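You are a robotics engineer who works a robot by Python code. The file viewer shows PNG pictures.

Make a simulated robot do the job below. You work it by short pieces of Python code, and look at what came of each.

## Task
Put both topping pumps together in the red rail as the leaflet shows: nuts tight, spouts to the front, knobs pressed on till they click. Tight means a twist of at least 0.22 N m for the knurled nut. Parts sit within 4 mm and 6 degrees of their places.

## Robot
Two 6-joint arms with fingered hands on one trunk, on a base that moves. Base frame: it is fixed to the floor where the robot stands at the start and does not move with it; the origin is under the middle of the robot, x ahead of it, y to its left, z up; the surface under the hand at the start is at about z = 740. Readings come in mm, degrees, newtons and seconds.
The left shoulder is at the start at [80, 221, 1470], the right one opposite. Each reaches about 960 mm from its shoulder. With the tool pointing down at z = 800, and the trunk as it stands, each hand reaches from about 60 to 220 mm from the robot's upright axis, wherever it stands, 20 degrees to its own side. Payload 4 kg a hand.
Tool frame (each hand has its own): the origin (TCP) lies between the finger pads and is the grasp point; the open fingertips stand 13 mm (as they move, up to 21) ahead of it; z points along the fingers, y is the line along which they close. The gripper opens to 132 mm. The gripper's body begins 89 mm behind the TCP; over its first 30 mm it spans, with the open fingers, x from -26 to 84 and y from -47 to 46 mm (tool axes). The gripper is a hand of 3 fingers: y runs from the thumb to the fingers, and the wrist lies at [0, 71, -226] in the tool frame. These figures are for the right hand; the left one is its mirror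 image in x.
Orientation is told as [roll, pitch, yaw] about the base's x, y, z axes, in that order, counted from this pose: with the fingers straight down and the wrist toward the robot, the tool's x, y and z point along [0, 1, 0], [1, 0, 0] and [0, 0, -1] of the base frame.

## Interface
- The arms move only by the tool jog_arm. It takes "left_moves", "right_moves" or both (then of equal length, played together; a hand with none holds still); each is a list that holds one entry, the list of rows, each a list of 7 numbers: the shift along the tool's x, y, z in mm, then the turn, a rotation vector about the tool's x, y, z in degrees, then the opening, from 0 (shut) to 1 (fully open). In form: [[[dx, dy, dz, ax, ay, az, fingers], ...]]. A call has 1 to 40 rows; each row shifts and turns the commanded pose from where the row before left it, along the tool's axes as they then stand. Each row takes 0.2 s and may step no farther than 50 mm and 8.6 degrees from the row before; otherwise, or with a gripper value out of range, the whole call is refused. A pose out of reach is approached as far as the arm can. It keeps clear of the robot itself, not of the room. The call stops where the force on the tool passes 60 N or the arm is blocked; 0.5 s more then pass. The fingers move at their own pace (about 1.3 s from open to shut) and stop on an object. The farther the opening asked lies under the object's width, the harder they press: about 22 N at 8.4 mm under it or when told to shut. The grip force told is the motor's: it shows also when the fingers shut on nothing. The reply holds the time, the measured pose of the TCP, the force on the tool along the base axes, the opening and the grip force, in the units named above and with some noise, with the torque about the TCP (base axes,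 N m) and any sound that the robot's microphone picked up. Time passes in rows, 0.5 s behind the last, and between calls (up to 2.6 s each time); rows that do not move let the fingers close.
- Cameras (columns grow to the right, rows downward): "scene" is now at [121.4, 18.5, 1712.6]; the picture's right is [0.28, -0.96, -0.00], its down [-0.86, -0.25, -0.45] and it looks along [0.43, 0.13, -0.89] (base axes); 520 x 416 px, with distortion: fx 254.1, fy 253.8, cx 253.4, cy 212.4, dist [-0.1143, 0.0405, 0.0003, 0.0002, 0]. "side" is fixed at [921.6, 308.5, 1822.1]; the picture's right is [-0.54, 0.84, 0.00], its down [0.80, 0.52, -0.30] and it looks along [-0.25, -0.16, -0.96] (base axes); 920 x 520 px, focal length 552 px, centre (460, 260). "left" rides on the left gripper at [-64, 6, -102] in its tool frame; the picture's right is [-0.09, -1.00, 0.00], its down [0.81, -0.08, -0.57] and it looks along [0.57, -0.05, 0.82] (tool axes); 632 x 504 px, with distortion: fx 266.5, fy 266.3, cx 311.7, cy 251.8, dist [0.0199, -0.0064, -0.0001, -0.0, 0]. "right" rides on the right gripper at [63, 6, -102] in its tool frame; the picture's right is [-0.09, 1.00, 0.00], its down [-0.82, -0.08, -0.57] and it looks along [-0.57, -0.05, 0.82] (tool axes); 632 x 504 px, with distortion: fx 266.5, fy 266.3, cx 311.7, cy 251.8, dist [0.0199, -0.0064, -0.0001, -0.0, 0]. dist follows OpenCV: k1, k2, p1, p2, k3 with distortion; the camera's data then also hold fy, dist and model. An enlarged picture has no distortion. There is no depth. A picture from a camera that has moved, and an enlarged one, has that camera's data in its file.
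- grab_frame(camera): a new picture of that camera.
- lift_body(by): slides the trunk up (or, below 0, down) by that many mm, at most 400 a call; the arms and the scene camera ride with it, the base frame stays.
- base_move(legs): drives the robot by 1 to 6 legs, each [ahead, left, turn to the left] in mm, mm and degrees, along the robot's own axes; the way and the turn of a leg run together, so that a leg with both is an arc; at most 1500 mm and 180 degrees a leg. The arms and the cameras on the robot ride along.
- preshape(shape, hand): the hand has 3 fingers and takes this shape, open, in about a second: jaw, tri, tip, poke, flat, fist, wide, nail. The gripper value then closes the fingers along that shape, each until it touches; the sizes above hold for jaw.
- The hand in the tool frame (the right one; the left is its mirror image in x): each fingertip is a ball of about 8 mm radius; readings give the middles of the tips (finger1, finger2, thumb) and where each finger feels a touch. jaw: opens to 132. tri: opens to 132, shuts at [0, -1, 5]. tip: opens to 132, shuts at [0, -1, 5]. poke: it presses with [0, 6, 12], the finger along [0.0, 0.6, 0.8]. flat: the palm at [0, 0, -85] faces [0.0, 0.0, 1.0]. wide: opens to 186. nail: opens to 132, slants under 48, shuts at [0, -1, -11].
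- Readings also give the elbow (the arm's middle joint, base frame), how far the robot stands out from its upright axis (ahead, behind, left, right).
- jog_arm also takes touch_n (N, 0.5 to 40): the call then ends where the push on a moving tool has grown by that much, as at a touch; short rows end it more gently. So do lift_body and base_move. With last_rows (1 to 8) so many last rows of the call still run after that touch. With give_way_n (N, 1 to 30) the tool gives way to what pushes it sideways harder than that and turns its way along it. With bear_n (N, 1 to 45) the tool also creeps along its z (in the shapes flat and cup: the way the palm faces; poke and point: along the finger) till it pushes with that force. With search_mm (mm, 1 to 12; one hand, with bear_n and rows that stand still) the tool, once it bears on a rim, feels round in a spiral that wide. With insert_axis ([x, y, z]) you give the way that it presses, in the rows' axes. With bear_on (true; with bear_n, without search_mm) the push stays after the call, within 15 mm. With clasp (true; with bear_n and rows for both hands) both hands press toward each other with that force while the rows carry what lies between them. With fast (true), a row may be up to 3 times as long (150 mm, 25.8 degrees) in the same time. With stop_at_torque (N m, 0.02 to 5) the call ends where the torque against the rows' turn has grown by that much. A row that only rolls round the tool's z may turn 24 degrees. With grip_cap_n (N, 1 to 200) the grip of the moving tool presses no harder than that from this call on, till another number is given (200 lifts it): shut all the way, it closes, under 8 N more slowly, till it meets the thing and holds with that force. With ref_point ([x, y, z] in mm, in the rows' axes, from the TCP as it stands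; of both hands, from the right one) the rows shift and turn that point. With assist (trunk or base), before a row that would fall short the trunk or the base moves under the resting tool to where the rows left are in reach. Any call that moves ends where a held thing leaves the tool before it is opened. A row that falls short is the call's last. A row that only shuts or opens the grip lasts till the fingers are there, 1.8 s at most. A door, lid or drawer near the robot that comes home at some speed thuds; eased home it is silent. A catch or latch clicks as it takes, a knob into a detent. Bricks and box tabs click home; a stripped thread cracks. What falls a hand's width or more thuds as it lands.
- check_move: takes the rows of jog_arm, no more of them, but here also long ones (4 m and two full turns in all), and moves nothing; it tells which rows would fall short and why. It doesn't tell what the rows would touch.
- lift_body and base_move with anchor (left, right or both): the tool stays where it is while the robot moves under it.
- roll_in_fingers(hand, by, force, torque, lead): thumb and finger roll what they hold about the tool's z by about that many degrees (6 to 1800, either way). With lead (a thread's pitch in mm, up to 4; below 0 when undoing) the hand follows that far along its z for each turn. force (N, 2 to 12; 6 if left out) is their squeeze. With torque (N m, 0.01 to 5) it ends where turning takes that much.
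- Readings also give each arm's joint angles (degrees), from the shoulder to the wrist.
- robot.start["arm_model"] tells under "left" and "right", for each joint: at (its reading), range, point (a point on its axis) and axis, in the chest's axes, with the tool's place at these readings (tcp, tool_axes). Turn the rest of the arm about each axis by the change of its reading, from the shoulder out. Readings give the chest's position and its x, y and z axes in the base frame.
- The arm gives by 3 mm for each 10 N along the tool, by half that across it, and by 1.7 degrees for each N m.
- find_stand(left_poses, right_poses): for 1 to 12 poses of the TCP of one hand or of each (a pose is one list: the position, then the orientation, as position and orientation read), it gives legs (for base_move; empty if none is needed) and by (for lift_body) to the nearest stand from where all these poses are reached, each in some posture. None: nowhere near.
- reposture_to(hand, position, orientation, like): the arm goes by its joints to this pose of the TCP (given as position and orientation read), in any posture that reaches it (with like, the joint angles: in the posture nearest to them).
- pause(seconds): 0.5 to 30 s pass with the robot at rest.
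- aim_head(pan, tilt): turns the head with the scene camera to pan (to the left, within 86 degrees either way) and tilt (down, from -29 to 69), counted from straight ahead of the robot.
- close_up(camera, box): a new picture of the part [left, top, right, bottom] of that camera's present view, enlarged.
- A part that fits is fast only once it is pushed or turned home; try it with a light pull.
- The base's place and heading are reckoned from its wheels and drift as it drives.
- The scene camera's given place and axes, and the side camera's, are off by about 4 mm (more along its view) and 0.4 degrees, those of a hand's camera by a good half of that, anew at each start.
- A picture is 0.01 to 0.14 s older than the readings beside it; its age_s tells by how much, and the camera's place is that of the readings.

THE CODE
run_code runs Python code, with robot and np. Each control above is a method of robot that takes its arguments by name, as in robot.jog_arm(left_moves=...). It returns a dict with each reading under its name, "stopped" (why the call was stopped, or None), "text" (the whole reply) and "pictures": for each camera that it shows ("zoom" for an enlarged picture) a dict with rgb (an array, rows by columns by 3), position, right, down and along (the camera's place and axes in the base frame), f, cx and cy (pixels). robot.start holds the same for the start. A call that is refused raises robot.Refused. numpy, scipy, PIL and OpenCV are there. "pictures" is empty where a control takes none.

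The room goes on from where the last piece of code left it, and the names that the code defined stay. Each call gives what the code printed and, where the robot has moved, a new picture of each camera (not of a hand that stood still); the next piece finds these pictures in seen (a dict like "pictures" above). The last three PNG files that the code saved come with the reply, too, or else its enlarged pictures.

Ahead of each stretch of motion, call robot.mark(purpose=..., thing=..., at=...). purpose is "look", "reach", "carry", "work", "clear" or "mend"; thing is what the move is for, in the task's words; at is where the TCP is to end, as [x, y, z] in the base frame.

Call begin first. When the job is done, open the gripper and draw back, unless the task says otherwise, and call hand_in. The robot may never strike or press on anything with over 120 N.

Request:
begin()

```text
The code runs in /workdir/runs/start0.
t: 0.0
left_position: [726.9, 221.3, 979.3]
left_orientation: [0.0, -28.6, -0.1]
left_force: [0.9, -0.1, -0.2]
left_torque: [-0.01, -0.02, 0.0]
left_grip_width: 132.0
left_gripper_force: 0.1
left_shape: jaw
left_fingertips: [[-12.4, 74.0, 4.9], [12.2, 73.1, 5.0], [0.0, -75.4, 3.8]]
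left_joint angles: [0.0, 33.5, 0.0, 69.8, 0.0, -113.8, 0.0]
left_elbow: [319.5, 220.9, 1179.1]
right_position: [689.9, -102.6, 975.3]
right_orientation: [-0.1, 0.3, -0.1]
right_force: [0.8, 0.3, 0.6]
right_torque: [-0.01, -0.01, -0.01]
right_grip_width: 132.0
right_gripper_force: 0.2
right_shape: jaw
right_fingertips: [[12.1, 74.8, 4.7], [-12.7, 73.8, 4.6], [0.0, -74.9, 4.5]]
right_joint angles: [-10.0, 64.1, 0.0, 10.2, 6.9, -113.1, 10.5]
right_elbow: [424.6, -158.3, 1339.9]
trunk travel left (down, up): [-722.0, 118.0]
robot x, y, heading: [1.5, -2.8, -0.1]
stands out: [823.0, 289.0, 293.0, 303.0]
chest position: [26.5, -0.3, 1470.6]
chest axes: [[0.9999, 0.0, -0.0173], [0.0, 1.0, -0.0004], [0.0173, 0.0004, 0.9999]]
head pan, tilt: [16.1, 62.5]
at 0 s; pictures: scene, right, left, side
```

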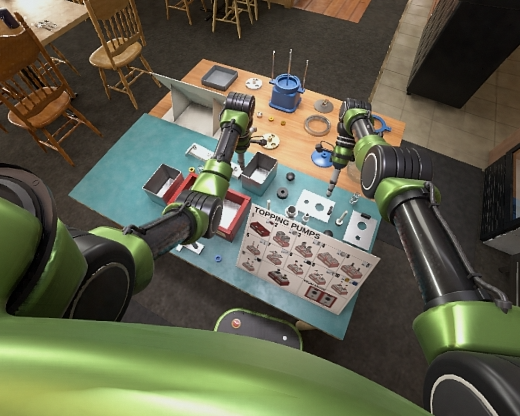

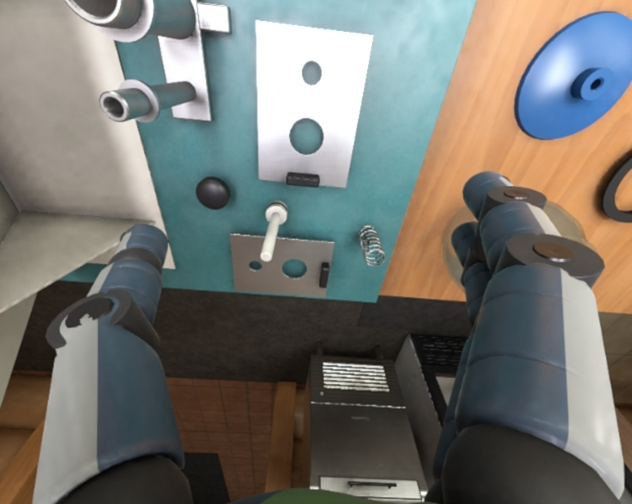

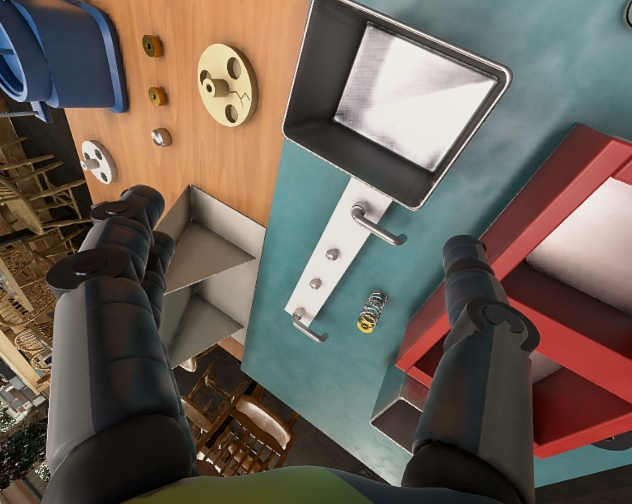

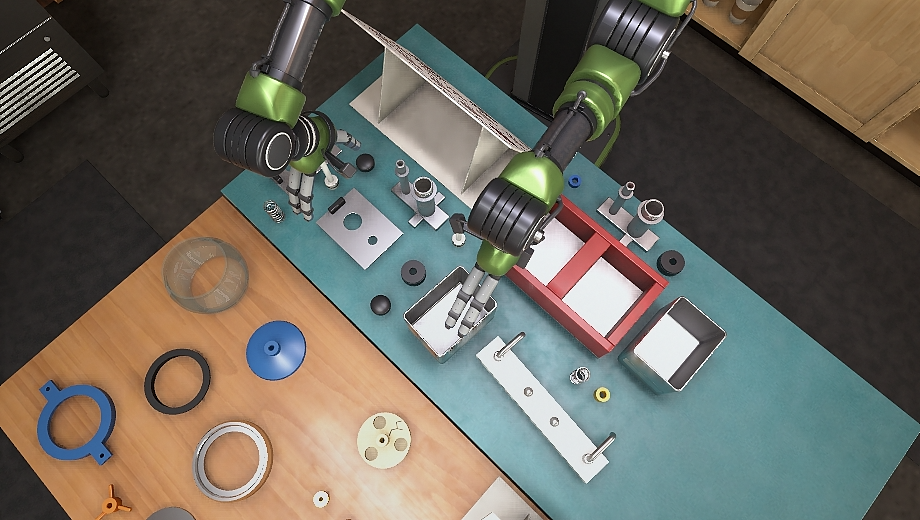

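```python
from PIL import Image
import cv2
def sv(p,name):
    Image.fromarray(np.asarray(p['rgb']).astype(np.uint8)).save(name)
r=robot.close_up(camera='scene',box=[230,195,390,325])
print(r['text'])
print({k:v for k,v in r['pictures']['zoom'].items() if k!='rgb'}, r['pictures']['zoom']['rgb'].shape)
print(robot.start.keys())
print(robot.start['arm_model'])
```

```text
3.06 times; it has an f, cx and cy of its own
{'position': array([ 121.4,   18.5, 1712.6]), 'right': array([ 0.2774, -0.9607, -0.0045]), 'down': array([-0.86  , -0.2463, -0.447 ]), 'along': array([ 0.4284,  0.1278, -0.8945]), 'f': 776.4, 'cx': 77.0, 'cy': 55.0, 'age_s': 0.091} (417, 520, 3)
dict_keys(['stopped', 'text', 't', 'left_position', 'left_orientation', 'left_force', 'left_torque', 'left_grip_width', 'left_gripper_force', 'left_shape', 'left_fingertips', 'left_joint angles', 'left_elbow', 'right_position', 'right_orientation', 'right_force', 'right_torque', 'right_grip_width', 'right_gripper_force', 'right_shape', 'right_fingertips', 'right_joint angles', 'right_elbow', 'trunk travel left (down, up)', 'robot x, y, heading', 'stands out', 'chest position', 'chest axes', 'head pan, tilt', 'pictures', 'arm_model'])
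{'left': {'at': [0.0, 33.55, 0.0, 69.76, -0.01, -113.75, -0.02], 'range': [[-107.0, 107.0], [-66.0, 124.0], [0.0, 0.0], [2.0, 147.0], [-164.0, 164.0], [-115.0, 115.0], [-172.0, 172.0]], 'point': [[52.8, 220.3, 103.0], [54.6, 220.3, -0.6], [118.4, 220.3, -93.3], [298.4, 220.4, -288.0], [413.9, 220.4, -297.8], [639.2, 220.4, -240.3], [627.7, 220.4, -309.4]], 'axis': [[-0.0173, -0.0004, 0.9999], [0.0, -1.0, -0.0004], [0.0, 0.0, 0.0], [0.0, -1.0, -0.0004], [-0.969, 0.0001, -0.2469], [0.0, -1.0, -0.0005], [0.1643, -0.0005, 0.9864]], 'slides': [False, False, False, False, False, False, False], 'tcp': [693.0, 220.4, -470.6], 'tool_axes': [[0.0004, 1.0, 0.0005], [0.8612, -0.0006, 0.5082], [0.5082, 0.0002, -0.8612]]}, 'right': {'at': [-10.05, 64.1, 0.0, 10.2, 6.86, -113.07, 10.51], 'range': [[-107.0, 107.0], [-66.0, 124.0], [0.0, 0.0], [2.0, 147.0], [-164.0, 164.0], [-115.0, 115.0], [-172.0, 172.0]], 'point': [[52.8, -221.4, 102.8], [54.6, -221.4, -0.8], [155.1, -203.7, -48.2], [405.3, -159.6, -124.4], [500.0, -143.0, -188.9], [721.5, -103.9, -247.9], [678.1, -103.9, -302.8]], 'axis': [[0.0173, 0.0004, -0.9999], [0.1745, -0.9847, 0.0027], [0.0, 0.0, 0.0], [0.1745, -0.9847, 0.0027], [0.9525, 0.1681, -0.254], [0.1434, -0.9832, -0.1129], [-0.6204, -0.0004, -0.7842]], 'slides': [False, False, False, False, False, False, False], 'tcp': [657.4, -104.0, -475.5], 'tool_axes': [[-0.0003, 1.0, -0.0003], [0.9996, 0.0003, 0.0288], [0.0288, -0.0003, -0.9996]]}}
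at 0 s; pictures: 002_zoom.png
```

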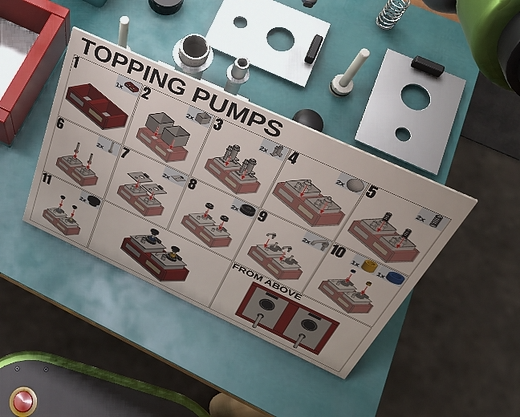

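```python
def zoom(cam,box,name=None,scale=2):
    r=robot.close_up(camera=cam,box=box)
    p=r['pictures']['zoom']
    if name:
        im=Image.fromarray(np.asarray(p['rgb']).astype(np.uint8))
        if scale!=1: im=im.resize((int(im.width*scale),int(im.height*scale)),Image.LANCZOS)
        im.save(name)
    return p
z1=zoom('scene',[236,205,316,269],'a.png')
z2=zoom('scene',[296,235,376,299],'b.png')
z3=zoom('scene',[255,250,335,314],'c.png')
```

```text
at 0 s; pictures: a.png, b.png, c.png
```

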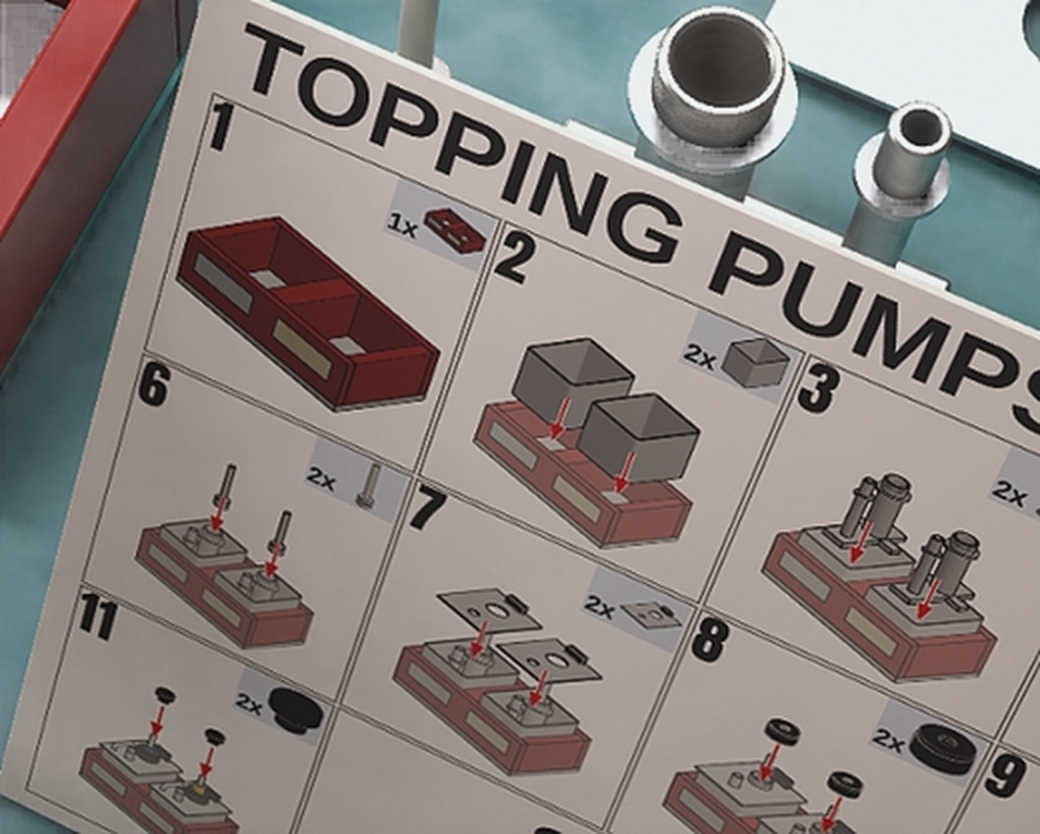

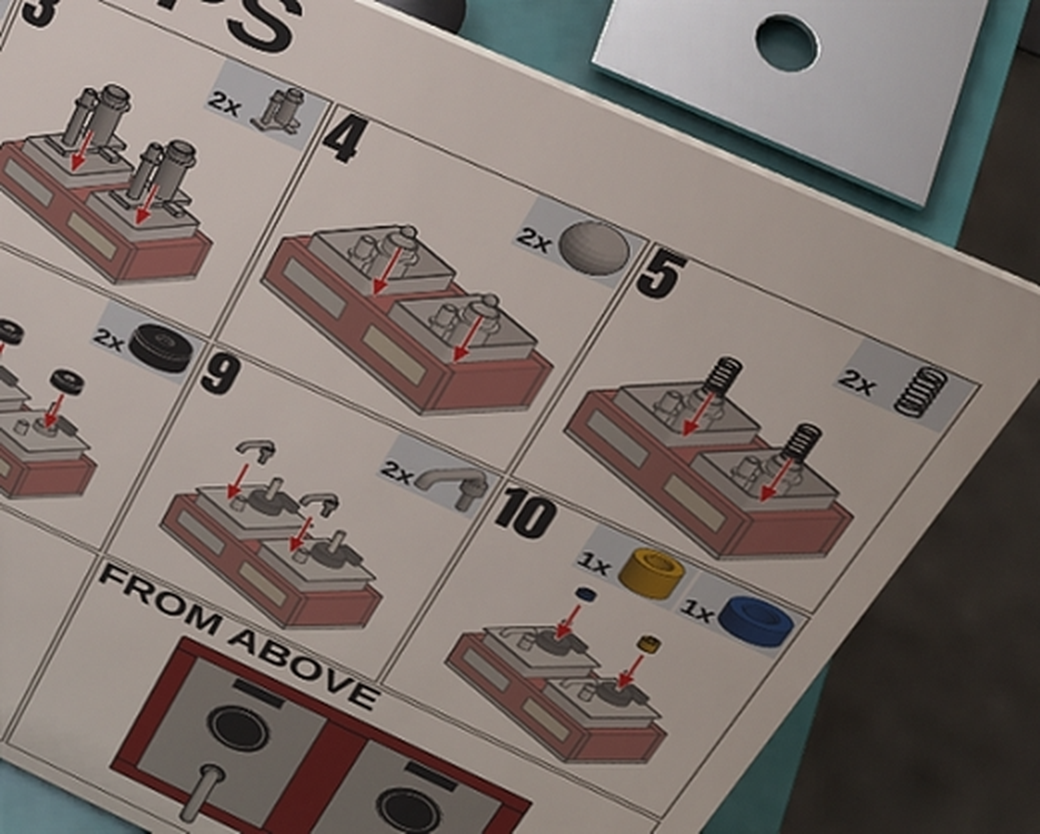

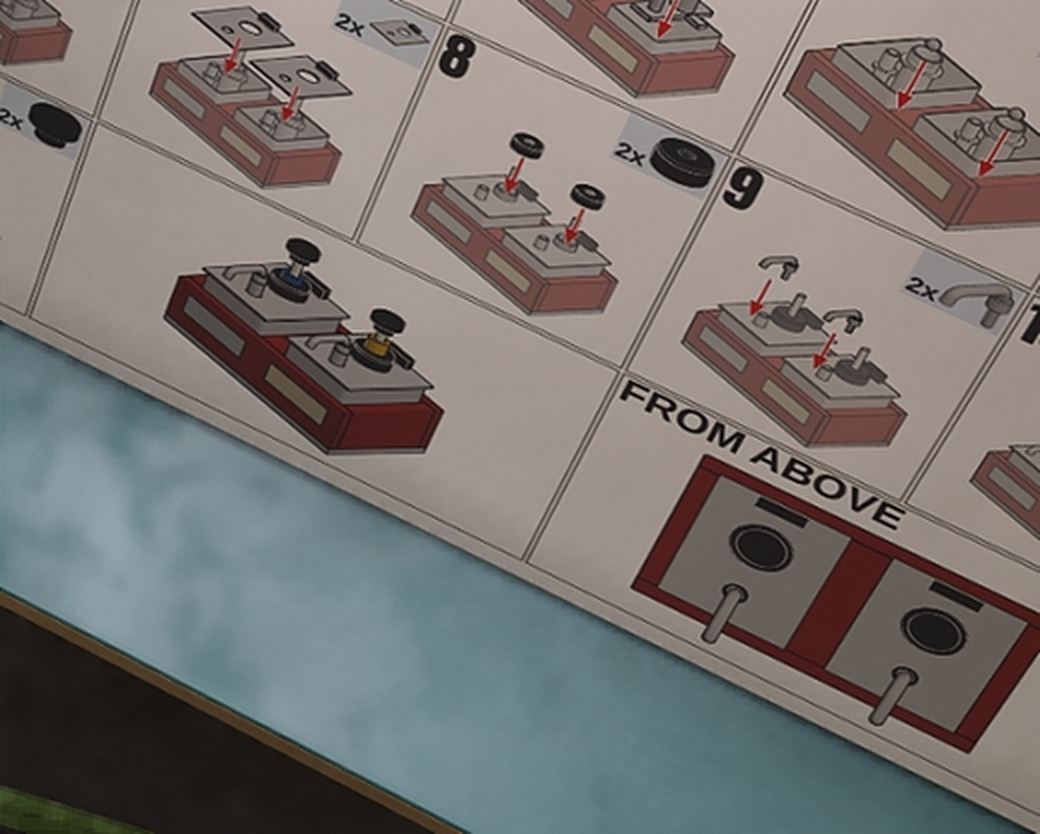

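```python
s1=zoom('side',[230,130,510,290],'a.png',1.5)
s2=zoom('side',[480,160,760,320],'b.png',1.5)
s3=zoom('side',[400,260,760,500],'c.png',1.5)
for s in (s1,s2,s3): print({k:v for k,v in s.items() if k!='rgb'}, s['rgb'].shape)
```

```text
{'position': array([ 921.6,  308.5, 1822.1]), 'right': array([-0.5414,  0.8408,  0.    ]), 'down': array([ 0.803 ,  0.5171, -0.2964]), 'along': array([-0.2492, -0.1605, -0.9551]), 'f': 1795.7, 'cx': 752.5, 'cy': 422.5, 'age_s': 0.09} (520, 920, 3)
{'position': array([ 921.6,  308.5, 1822.1]), 'right': array([-0.5414,  0.8408,  0.    ]), 'down': array([ 0.803 ,  0.5171, -0.2964]), 'along': array([-0.2492, -0.1605, -0.9551]), 'f': 1795.7, 'cx': -60.0, 'cy': 325.0, 'age_s': 0.09} (520, 920, 3)
{'position': array([ 921.6,  308.5, 1822.1]), 'right': array([-0.5414,  0.8408,  0.    ]), 'down': array([ 0.803 ,  0.5171, -0.2964]), 'along': array([-0.2492, -0.1605, -0.9551]), 'f': 1197.1, 'cx': 200.0, 'cy': 0.0, 'age_s': 0.09} (520, 920, 3)
at 0 s; pictures: a.png, b.png, c.png
```

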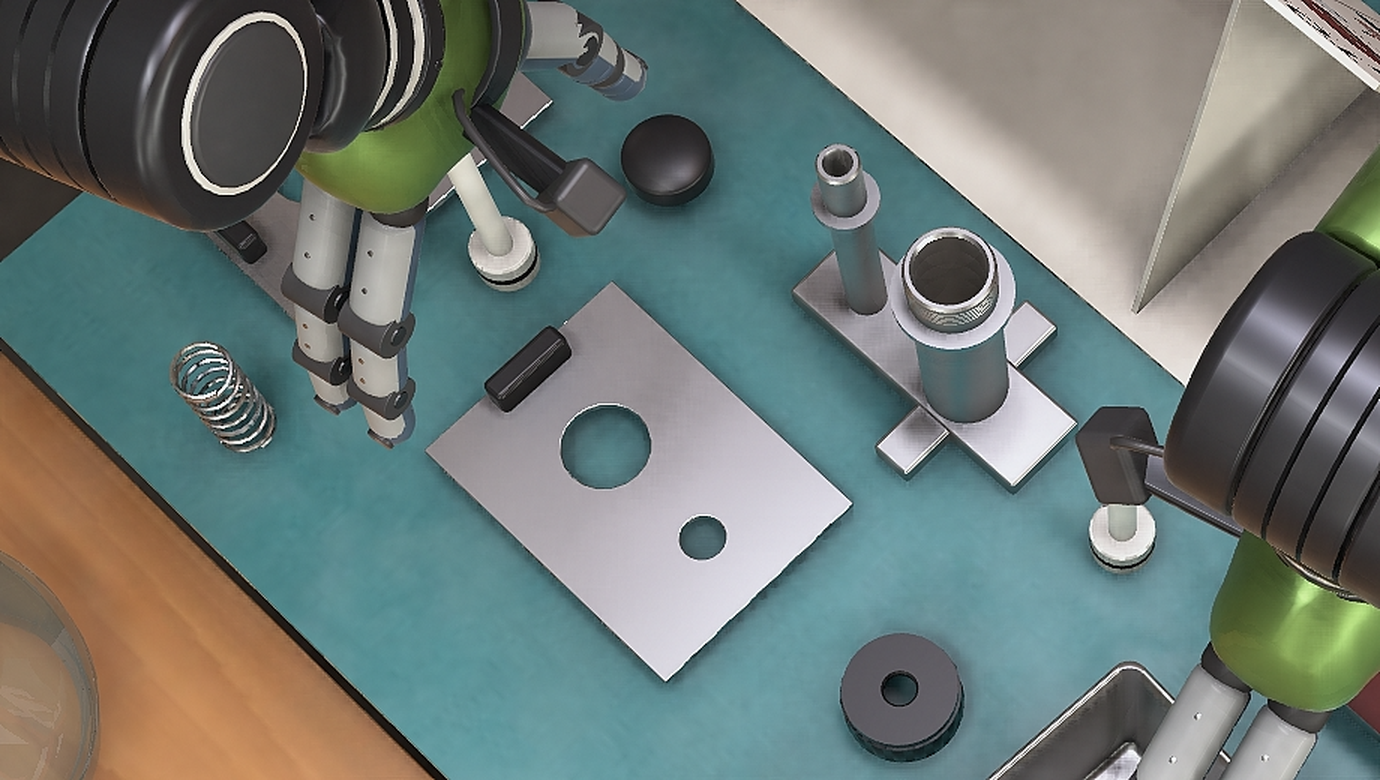

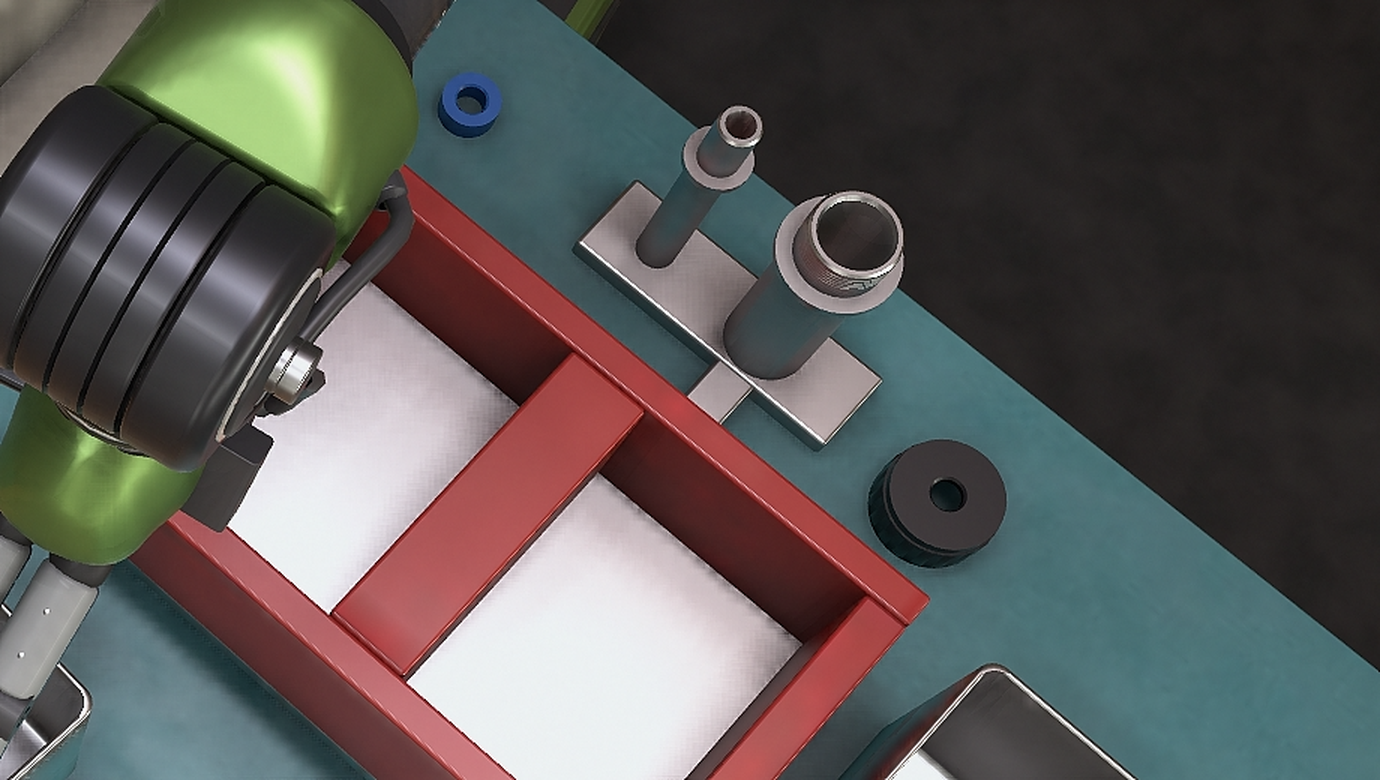

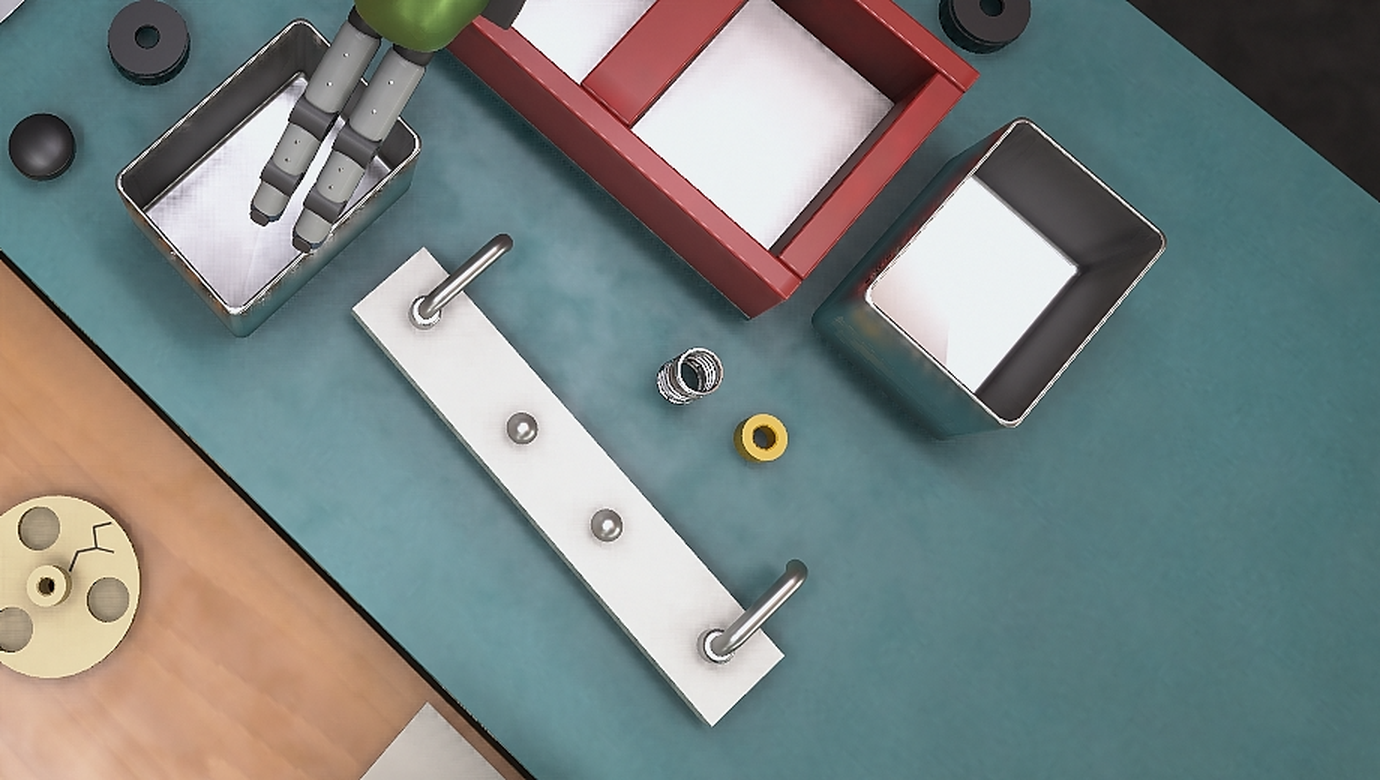

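```python
t1=zoom('scene',[130,130,280,250],'a.png',2)
t2=zoom('scene',[150,190,250,270],'b.png',2)
t3=zoom('scene',[260,150,390,254],'c.png',2)
for s in (t1,t2,t3): print({k:v for k,v in s.items() if k!='rgb'}, s['rgb'].shape)
```

```text
{'position': array([ 121.4,   18.5, 1712.6]), 'right': array([ 0.2774, -0.9607, -0.0045]), 'down': array([-0.86  , -0.2463, -0.447 ]), 'along': array([ 0.4284,  0.1278, -0.8945]), 'f': 851.7, 'cx': 429.5, 'cy': 287.3, 'age_s': 0.091} (417, 520, 3)
{'position': array([ 121.4,   18.5, 1712.6]), 'right': array([ 0.2774, -0.9607, -0.0045]), 'down': array([-0.86  , -0.2463, -0.447 ]), 'along': array([ 0.4284,  0.1278, -0.8945]), 'f': 1288.0, 'cx': 537.2, 'cy': 116.7, 'age_s': 0.091} (417, 520, 3)
{'position': array([ 121.4,   18.5, 1712.6]), 'right': array([ 0.2774, -0.9607, -0.0045]), 'down': array([-0.86  , -0.2463, -0.447 ]), 'along': array([ 0.4284,  0.1278, -0.8945]), 'f': 977.1, 'cx': -25.6, 'cy': 250.6, 'age_s': 0.091} (417, 520, 3)
at 0 s; pictures: a.png, b.png, c.png
```

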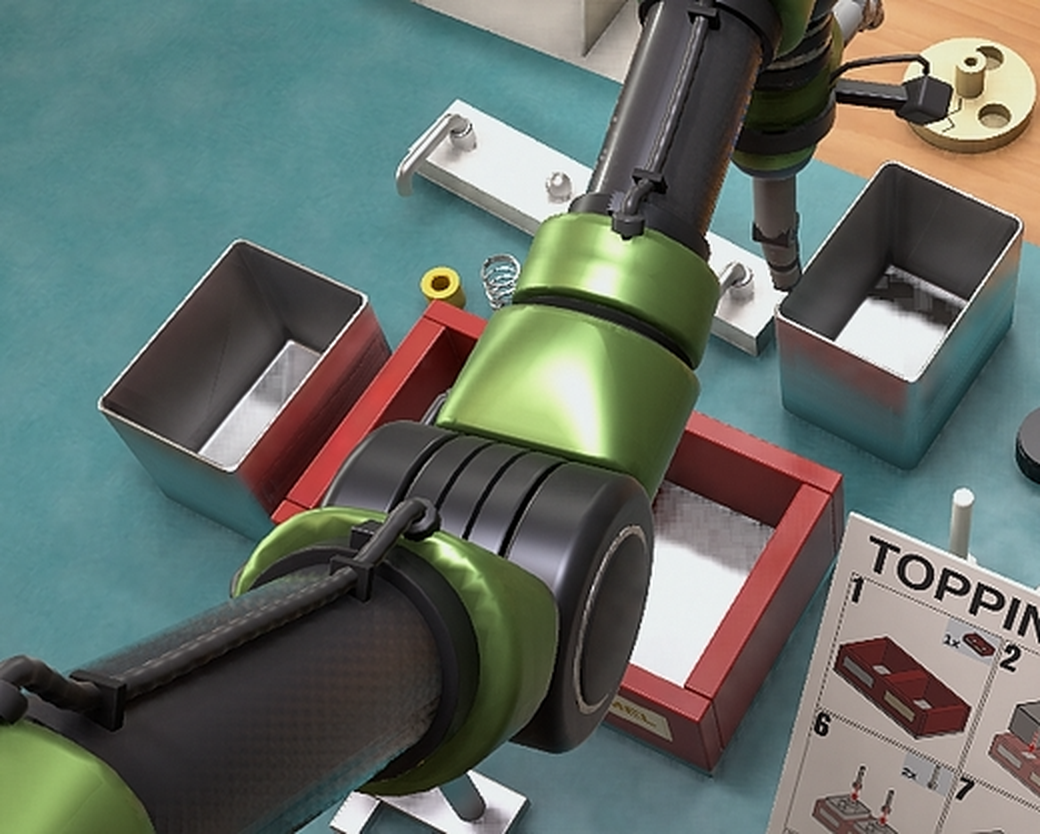

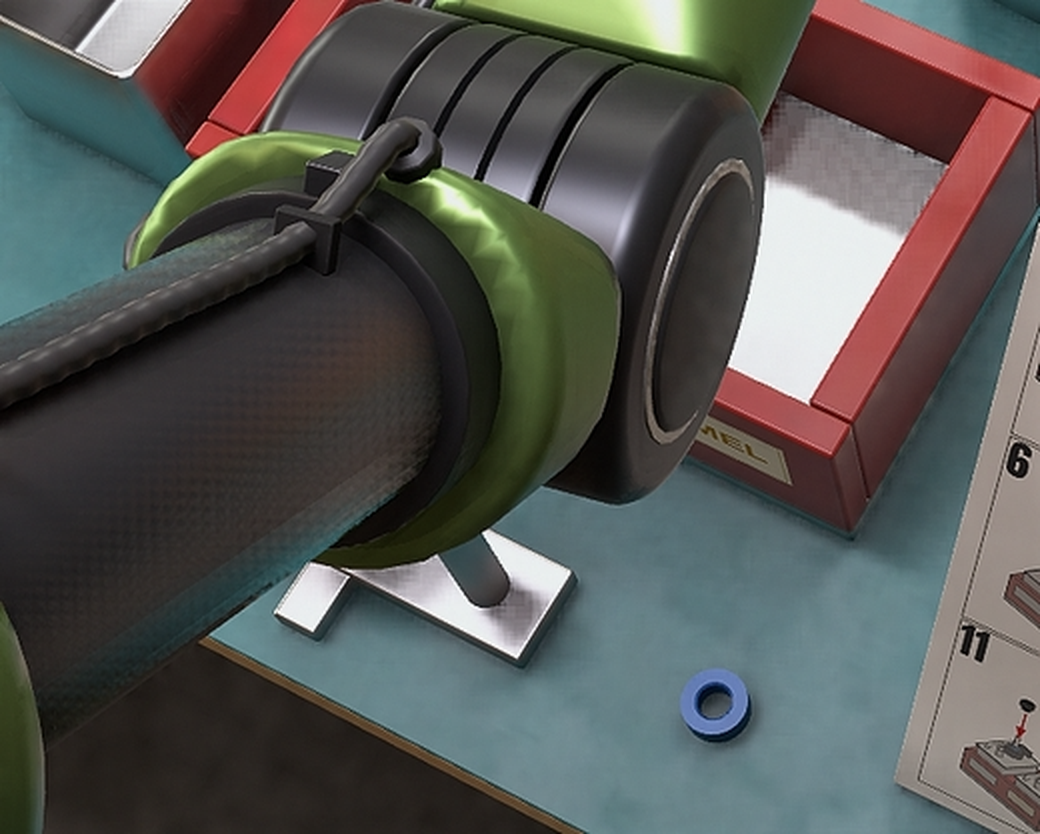

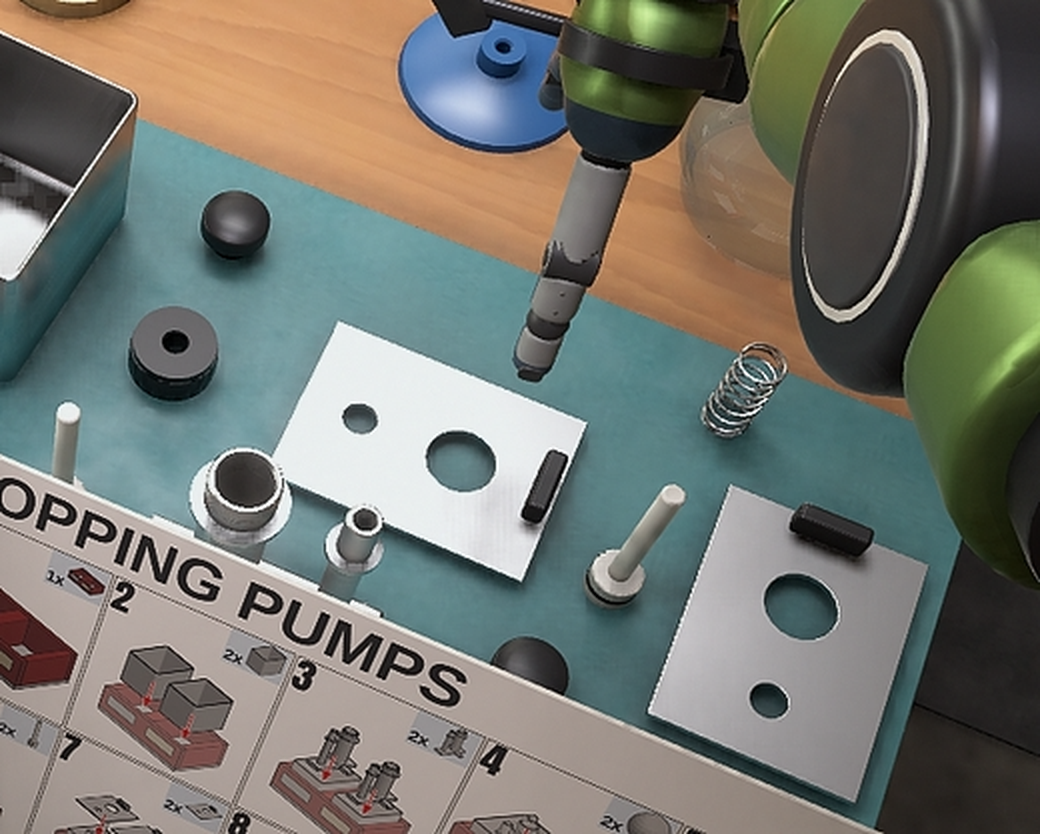

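```python
from scipy.spatial.transform import Rotation as Rot
from scipy.optimize import least_squares
np.set_printoptions(precision=1,suppress=True,linewidth=150)
def ray(p,u,v):
    fx=p['f']; fy=p.get('fy',fx)
    if p.get('dist') is not None and np.any(np.asarray(p['dist'])!=0):
        K=np.array([[fx,0,p['cx']],[0,fy,p['cy']],[0,0,1.]])
        x,y=cv2.undistortPointsIter(np.array([[[u,v]]],float),K,np.asarray(p['dist'],float),None,None,(3,50,1e-9))[0,0]
    else:
        x=(u-p['cx'])/fx; y=(v-p['cy'])/fy
    d=x*np.asarray(p['right'])+y*np.asarray(p['down'])+np.asarray(p['along'])
    return np.asarray(p['position'],float), d/np.linalg.norm(d)
def onz(p,u,v,z,s=1):
    o,d=ray(p,u/s,v/s); return o+d*(z-o[2])/d[2]
def proj(p,P,s=1):
    P=np.atleast_2d(np.asarray(P,float))-np.asarray(p['position'])
    c=np.stack([P@np.asarray(p['right']),P@np.asarray(p['down']),P@np.asarray(p['along'])],1)
    fx=p['f']; fy=p.get('fy',fx)
    x=c[:,0]/c[:,2]; y=c[:,1]/c[:,2]
    if p.get('dist') is not None:
        k1,k2,p1,p2,k3=p['dist']; r2=x*x+y*y; k=1+k1*r2+k2*r2**2+k3*r2**3
        x,y=x*k+2*p1*x*y+p2*(r2+2*x*x), y*k+p1*(r2+2*y*y)+2*p2*x*y
    return np.stack([fx*x+p['cx'],fy*y+p['cy']],1)*s
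def tri(*obs):
    A=np.zeros((3,3)); b=np.zeros(3); rs=[]
    for (p,u,v,s) in obs:
        o,d=ray(p,u/s,v/s); M=np.eye(3)-np.outer(d,d); A+=M; b+=M@o; rs.append((o,M))
    X=np.linalg.solve(A,b)
    return X,[round(float(np.linalg.norm(M@(X-o))),1) for o,M in rs]
P0=robot.start['pictures']
for k in P0: print(k,{a:b for a,b in P0[k].items() if a!='rgb'})
print('lid A corners',tri((s1,666,681,1.5),(t3,338,322,2)),tri((s1,427,451,1.5),(t3,586,422,2)),tri((s1,612,283,1.5),(t3,523,580,2)))
print('bodyR cyl top',tri((s1,950,271,1.5),(t3,244,477,2)))
print('bodyR tube top',tri((s1,838,163,1.5),(t3,363,518,2)))
print('nutR top',tri((s1,899,688,1.5),(t3,175,342,2)))
print('blue',tri((s2,471,100,1.5),(t2,715,701,2)))
print('yellow',tri((s3,764,436,1.5),(t1,441,283,2)))
print('ball L',tri((s3,606,525,1.5),(t1,559,186,2)))
print('jarL corners',tri((s3,1022,118,1.5),(t1,231,471,2)),tri((s3,1166,240,1.5),(t1,99,405,2)),tri((s3,1013,427,1.5),(t1,238,240,2)),tri((s3,866,293,1.5),(t1,367,294,2)))
print('jarR corners',tri((s3,303,19,1.5),(t1,914,381,2)),tri((s3,117,183,1.5),(t1,1022,219,2)),tri((s3,240,316,1.5),(t1,891,162,2)),tri((s3,421,143,1.5),(t1,777,313,2)))
print('rail corners',tri((s3,979,74,1.5),(t1,272,519,2)),tri((s3,787,299,1.5),(t1,434,301,2)),tri((s2,405,166,1.5),(t2,835,456,2)))
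```

```text
scene {'position': array([ 121.4,   18.5, 1712.6]), 'right': array([ 0.3, -1. , -0. ]), 'down': array([-0.9, -0.2, -0.4]), 'along': array([ 0.4,  0.1, -0.9]), 'f': 254.1, 'cx': 253.4, 'cy': 212.4, 'fy': 253.8, 'dist': array([-0.1,  0. ,  0. ,  0. ,  0. ]), 'model': 'radial', 'age_s': 0.091}
right {'position': array([ 698.4,  -38.7, 1076.1]), 'right': array([ 1. , -0.1, -0. ]), 'down': array([-0.1, -0.8,  0.6]), 'along': array([-0.1, -0.6, -0.8]), 'f': 266.5, 'cx': 311.7, 'cy': 251.8, 'fy': 266.3, 'dist': array([ 0., -0., -0., -0.,  0.]), 'model': 'radial', 'age_s': 0.083}
left {'position': array([ 682.3,  157.8, 1069.5]), 'right': array([-0.9, -0.1, -0.5]), 'down': array([-0.3,  0.8,  0.5]), 'along': array([ 0.3,  0.6, -0.7]), 'f': 266.5, 'cx': 311.7, 'cy': 251.8, 'fy': 266.3, 'dist': array([ 0., -0., -0., -0.,  0.]), 'model': 'radial', 'age_s': 0.093}
side {'position': array([ 921.6,  308.5, 1822.1]), 'right': array([-0.5,  0.8,  0. ]), 'down': array([ 0.8,  0.5, -0.3]), 'along': array([-0.2, -0.2, -1. ]), 'f': 552.5, 'cx': 460.0, 'cy': 260.0, 'age_s': 0.09}
lid A corners (array([761.7, -26.7, 739. ]), [1.5, 1.5]) (array([ 733.8, -173.8,  739.9]), [2.2, 2.2]) (array([ 626.7, -154.2,  738.7]), [2.6, 2.6])
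bodyR cyl top (array([583.1,   5.9, 857.6]), [1.2, 1.2])
bodyR tube top (array([571.9, -53.7, 867.4]), [1.1, 1.1])
nutR top (array([714. ,  60.6, 752.8]), [1.2, 1.2])
blue (array([354.6, 236.5, 737.8]), [1.0, 1.0])
yellow (array([719.4, 497.8, 749.8]), [1.1, 1.1])
ball L (array([813.3, 444.1, 760.8]), [1.0, 1.0])
jarL corners (array([503.7, 521.5, 837.8]), [0.7, 0.7]) (array([523.6, 618.3, 838.5]), [0.8, 0.8]) (array([660.1, 591.5, 838.3]), [1.2, 1.2]) (array([640.5, 491.8, 844.1]), [0.8, 0.8])
jarR corners (array([674.4, 149.3, 839.5]), [1.8, 1.8]) (array([810.3, 114.6, 841.4]), [1.4, 1.4]) (array([834.8, 210.1, 837.2]), [3.2, 3.2]) (array([699.5, 244.1, 839.4]), [1.6, 1.6])
rail corners (array([487. , 492.5, 822.3]), [0.8, 0.8]) (array([660.6, 460.8, 821.5]), [0.8, 0.8]) (array([436.1, 221.3, 807.6]), [13.3, 13.3])
at 0 s; pictures: none, as the robot has not moved
```

```python
h1=zoom('right',[40,0,260,175],'a.png',2)
h2=zoom('right',[180,150,400,325],'b.png',2)
h3=zoom('left',[260,160,480,360],'c.png',2)
```

```text
at 0 s; pictures: a.png, b.png, c.png
```

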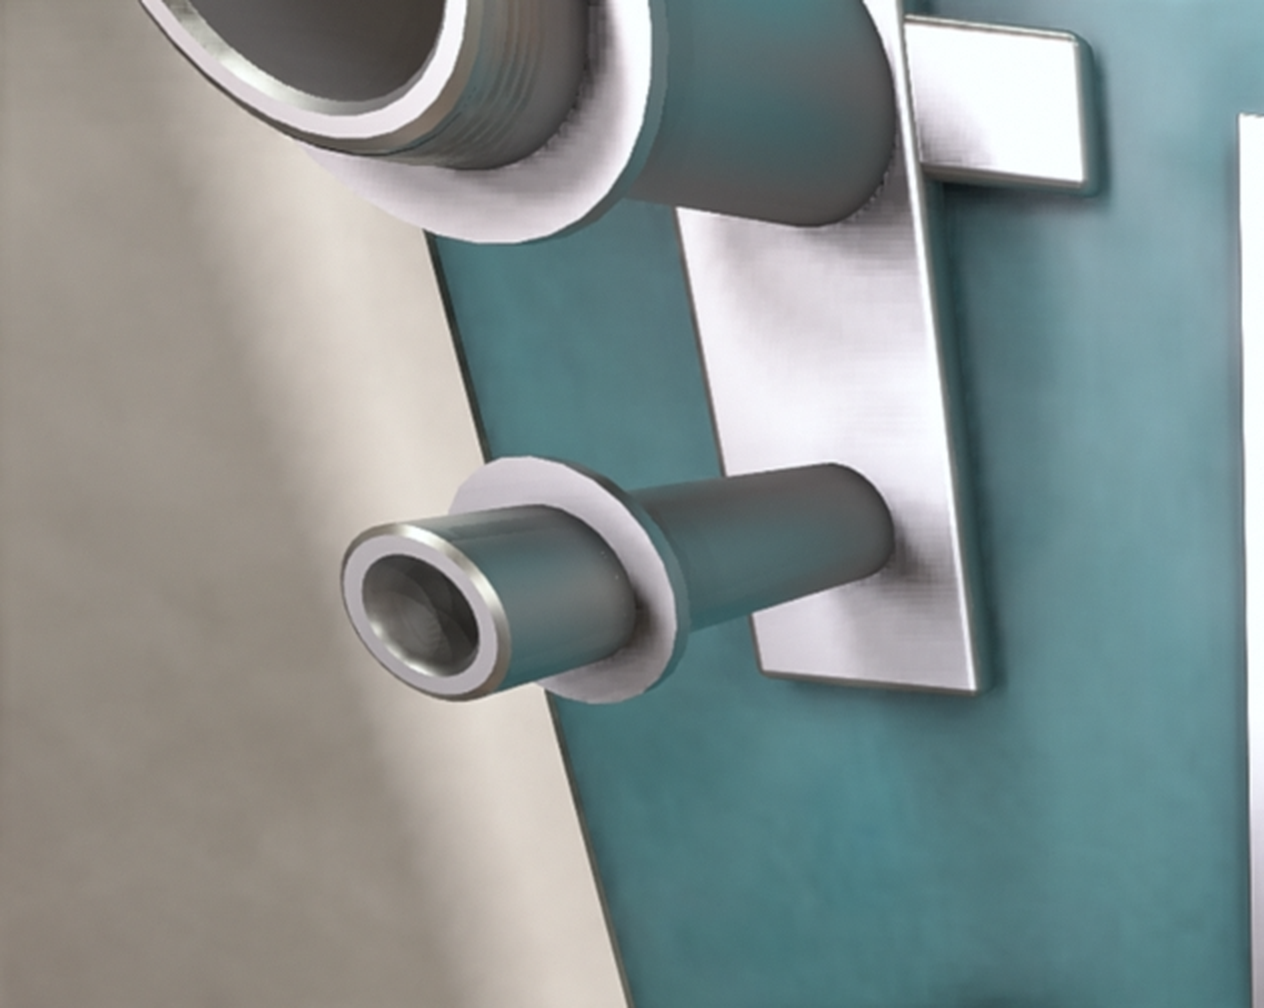

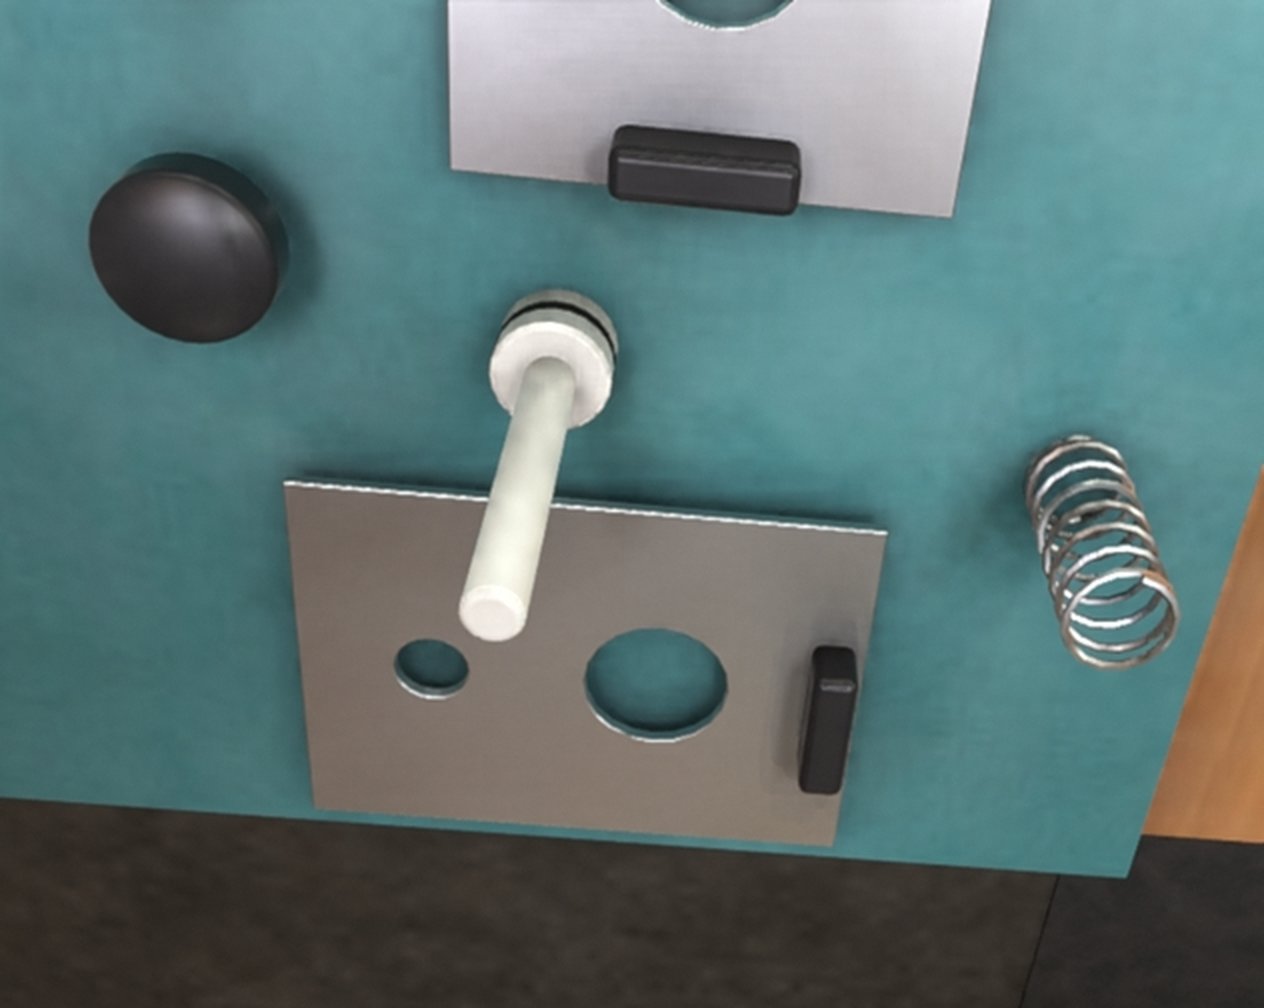

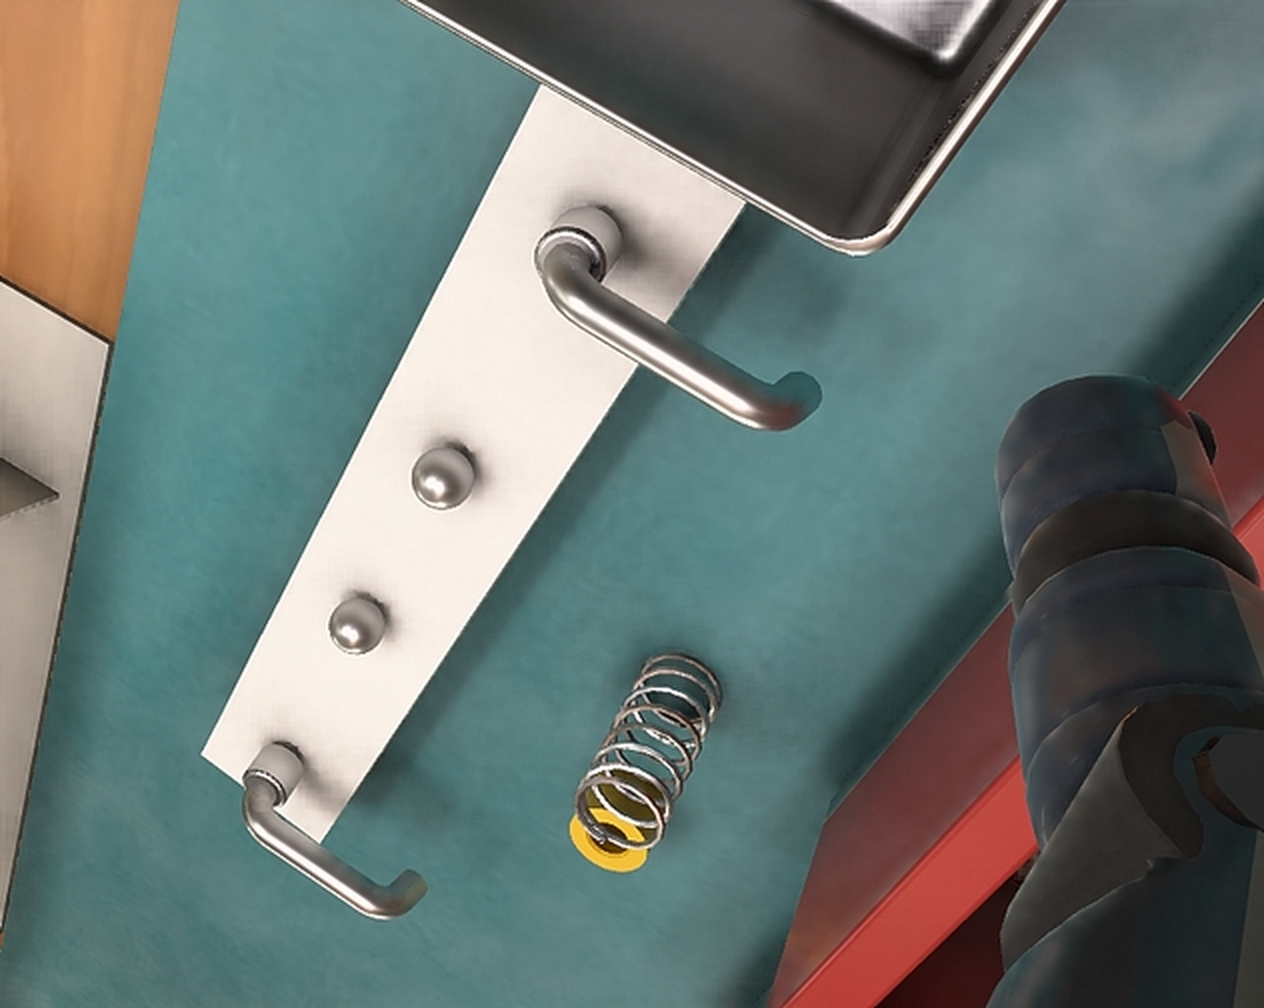

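```python
R0=np.array([[0,1,0],[1,0,0],[0,0,-1.]]).T
def Rof(o): return Rot.from_euler('xyz',o,degrees=True).as_matrix()@R0
def ori(R): return Rot.from_matrix(R@R0.T).as_euler('xyz',degrees=True)
AM=robot.start['arm_model']
def fk_chest(h,q,pts=False):
    m=AM[h]; R=np.eye(3); t=np.zeros(3); out=[]
    for i in range(7):
        a=np.array(m['axis'][i]); p=np.array(m['point'][i])
        out.append(R@p+t)
        if np.linalg.norm(a)<0.5: continue
        Ri=Rot.from_rotvec(a/np.linalg.norm(a)*np.radians(q[i]-m['at'][i])).as_matrix()
        t=R@(p-Ri@p)+t; R=R@Ri
    P=R@np.array(m['tcp'])+t; T=R@np.array(m['tool_axes']).T
    return (P,T,np.array(out)) if pts else (P,T)
CH_R=np.array(robot.start['chest axes']).T; CH_P=np.array(robot.start['chest position'])
def fk(h,q,cp=None,pts=False,cR=None):
    cp=CH_P if cp is None else np.asarray(cp); cR=CH_R if cR is None else cR
    r=fk_chest(h,q,True)
    P=cR@r[0]+cp; T=cR@r[1]
    return (P,T,r[2]@cR.T+cp) if pts else (P,T)
for h in ('left','right'):
    P,T,pts=fk(h,robot.start[h+'_joint angles'],pts=True)
    print(h,P,ori(T),robot.start[h+'_position']); print(pts)
IDX=[0,1,3,4,5,6]
def ik(h,P,R,cp=None,q0=None,cR=None):
    rg=np.array(AM[h]['range'])[IDX]
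    q0=np.array(AM[h]['at'] if q0 is None else q0,float)
    def f(x):
        q=np.zeros(7); q[IDX]=x
        p,T=fk(h,q,cp,cR=cR)
        return np.r_[p-P,Rot.from_matrix(T@R.T).as_rotvec()*300]
    s=least_squares(f,np.clip(q0[IDX],rg[:,0]+.1,rg[:,1]-.1),bounds=(rg[:,0],rg[:,1]),xtol=1e-5,ftol=1e-5,max_nfev=40)
    q=np.zeros(7); q[IDX]=s.x
    return q,float(np.linalg.norm(s.fun))
import time
t=time.time()
print(ik('left',np.array([580,556,830.]),Rof([0,0,0]),CH_P+[0,0,-200]),time.time()-t)
sd=P0['side']; sc=P0['scene']
print('leaflet top corners',tri((sd,341,11,1),(sc,381,259,1)),tri((sd,528,150,1),(sc,253,204,1)))
print('leaflet bottom',onz(sc,238,268,737),onz(sc,339,315,737))
print('table front edge',onz(t2,200,640,737,2),onz(t2,590,833,737,2),onz(sd,416,23,737),onz(sd,920,427,737))
```

```text
left [710.8 219.9 987.7] [ -0.  -29.5  -0. ] [726.9, 221.3, 979.3]
[[  81.1  220.  1572.6]
 [  81.1  220.  1469. ]
 [ 143.2  220.  1375.1]
 [ 319.6  220.  1177.2]
 [ 435.   220.  1165.4]
 [ 661.2  220.  1218.9]
 [ 648.5  220.  1150. ]]
right [ 675.6 -104.9  983.9] [-0.  -0.6 -0. ] [689.9, -102.6, 975.3]
[[  81.1 -221.7 1572.6]
 [  81.1 -221.7 1468.9]
 [ 180.8 -204.1 1419.8]
 [ 429.7 -160.3 1339.3]
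 [ 523.3 -143.8 1273.1]
 [ 743.7 -104.9 1210.3]
 [ 699.4 -104.8 1156.2]]
(array([  30.5,   71.2,    0. ,    2. ,  -20.2, -110.1,  -31.2]), 18.342325783491457) 0.1583271026611328
leaflet top corners (array([ 420.2, -281.5,  989.5]), [6.5, 6.5]) (array([488.1, 145.7, 996.4]), [16.1, 16.1])
leaflet bottom [339.6 148.3 737. ] [ 271.5 -259.4  737. ]
table front edge [322.4 438.7 737. ] [293.6 264.1 737. ] [ 200.1 -280.3  737. ] [ 446.7 1031.2  737. ]
at 0 s; pictures: none, as the robot has not moved
```

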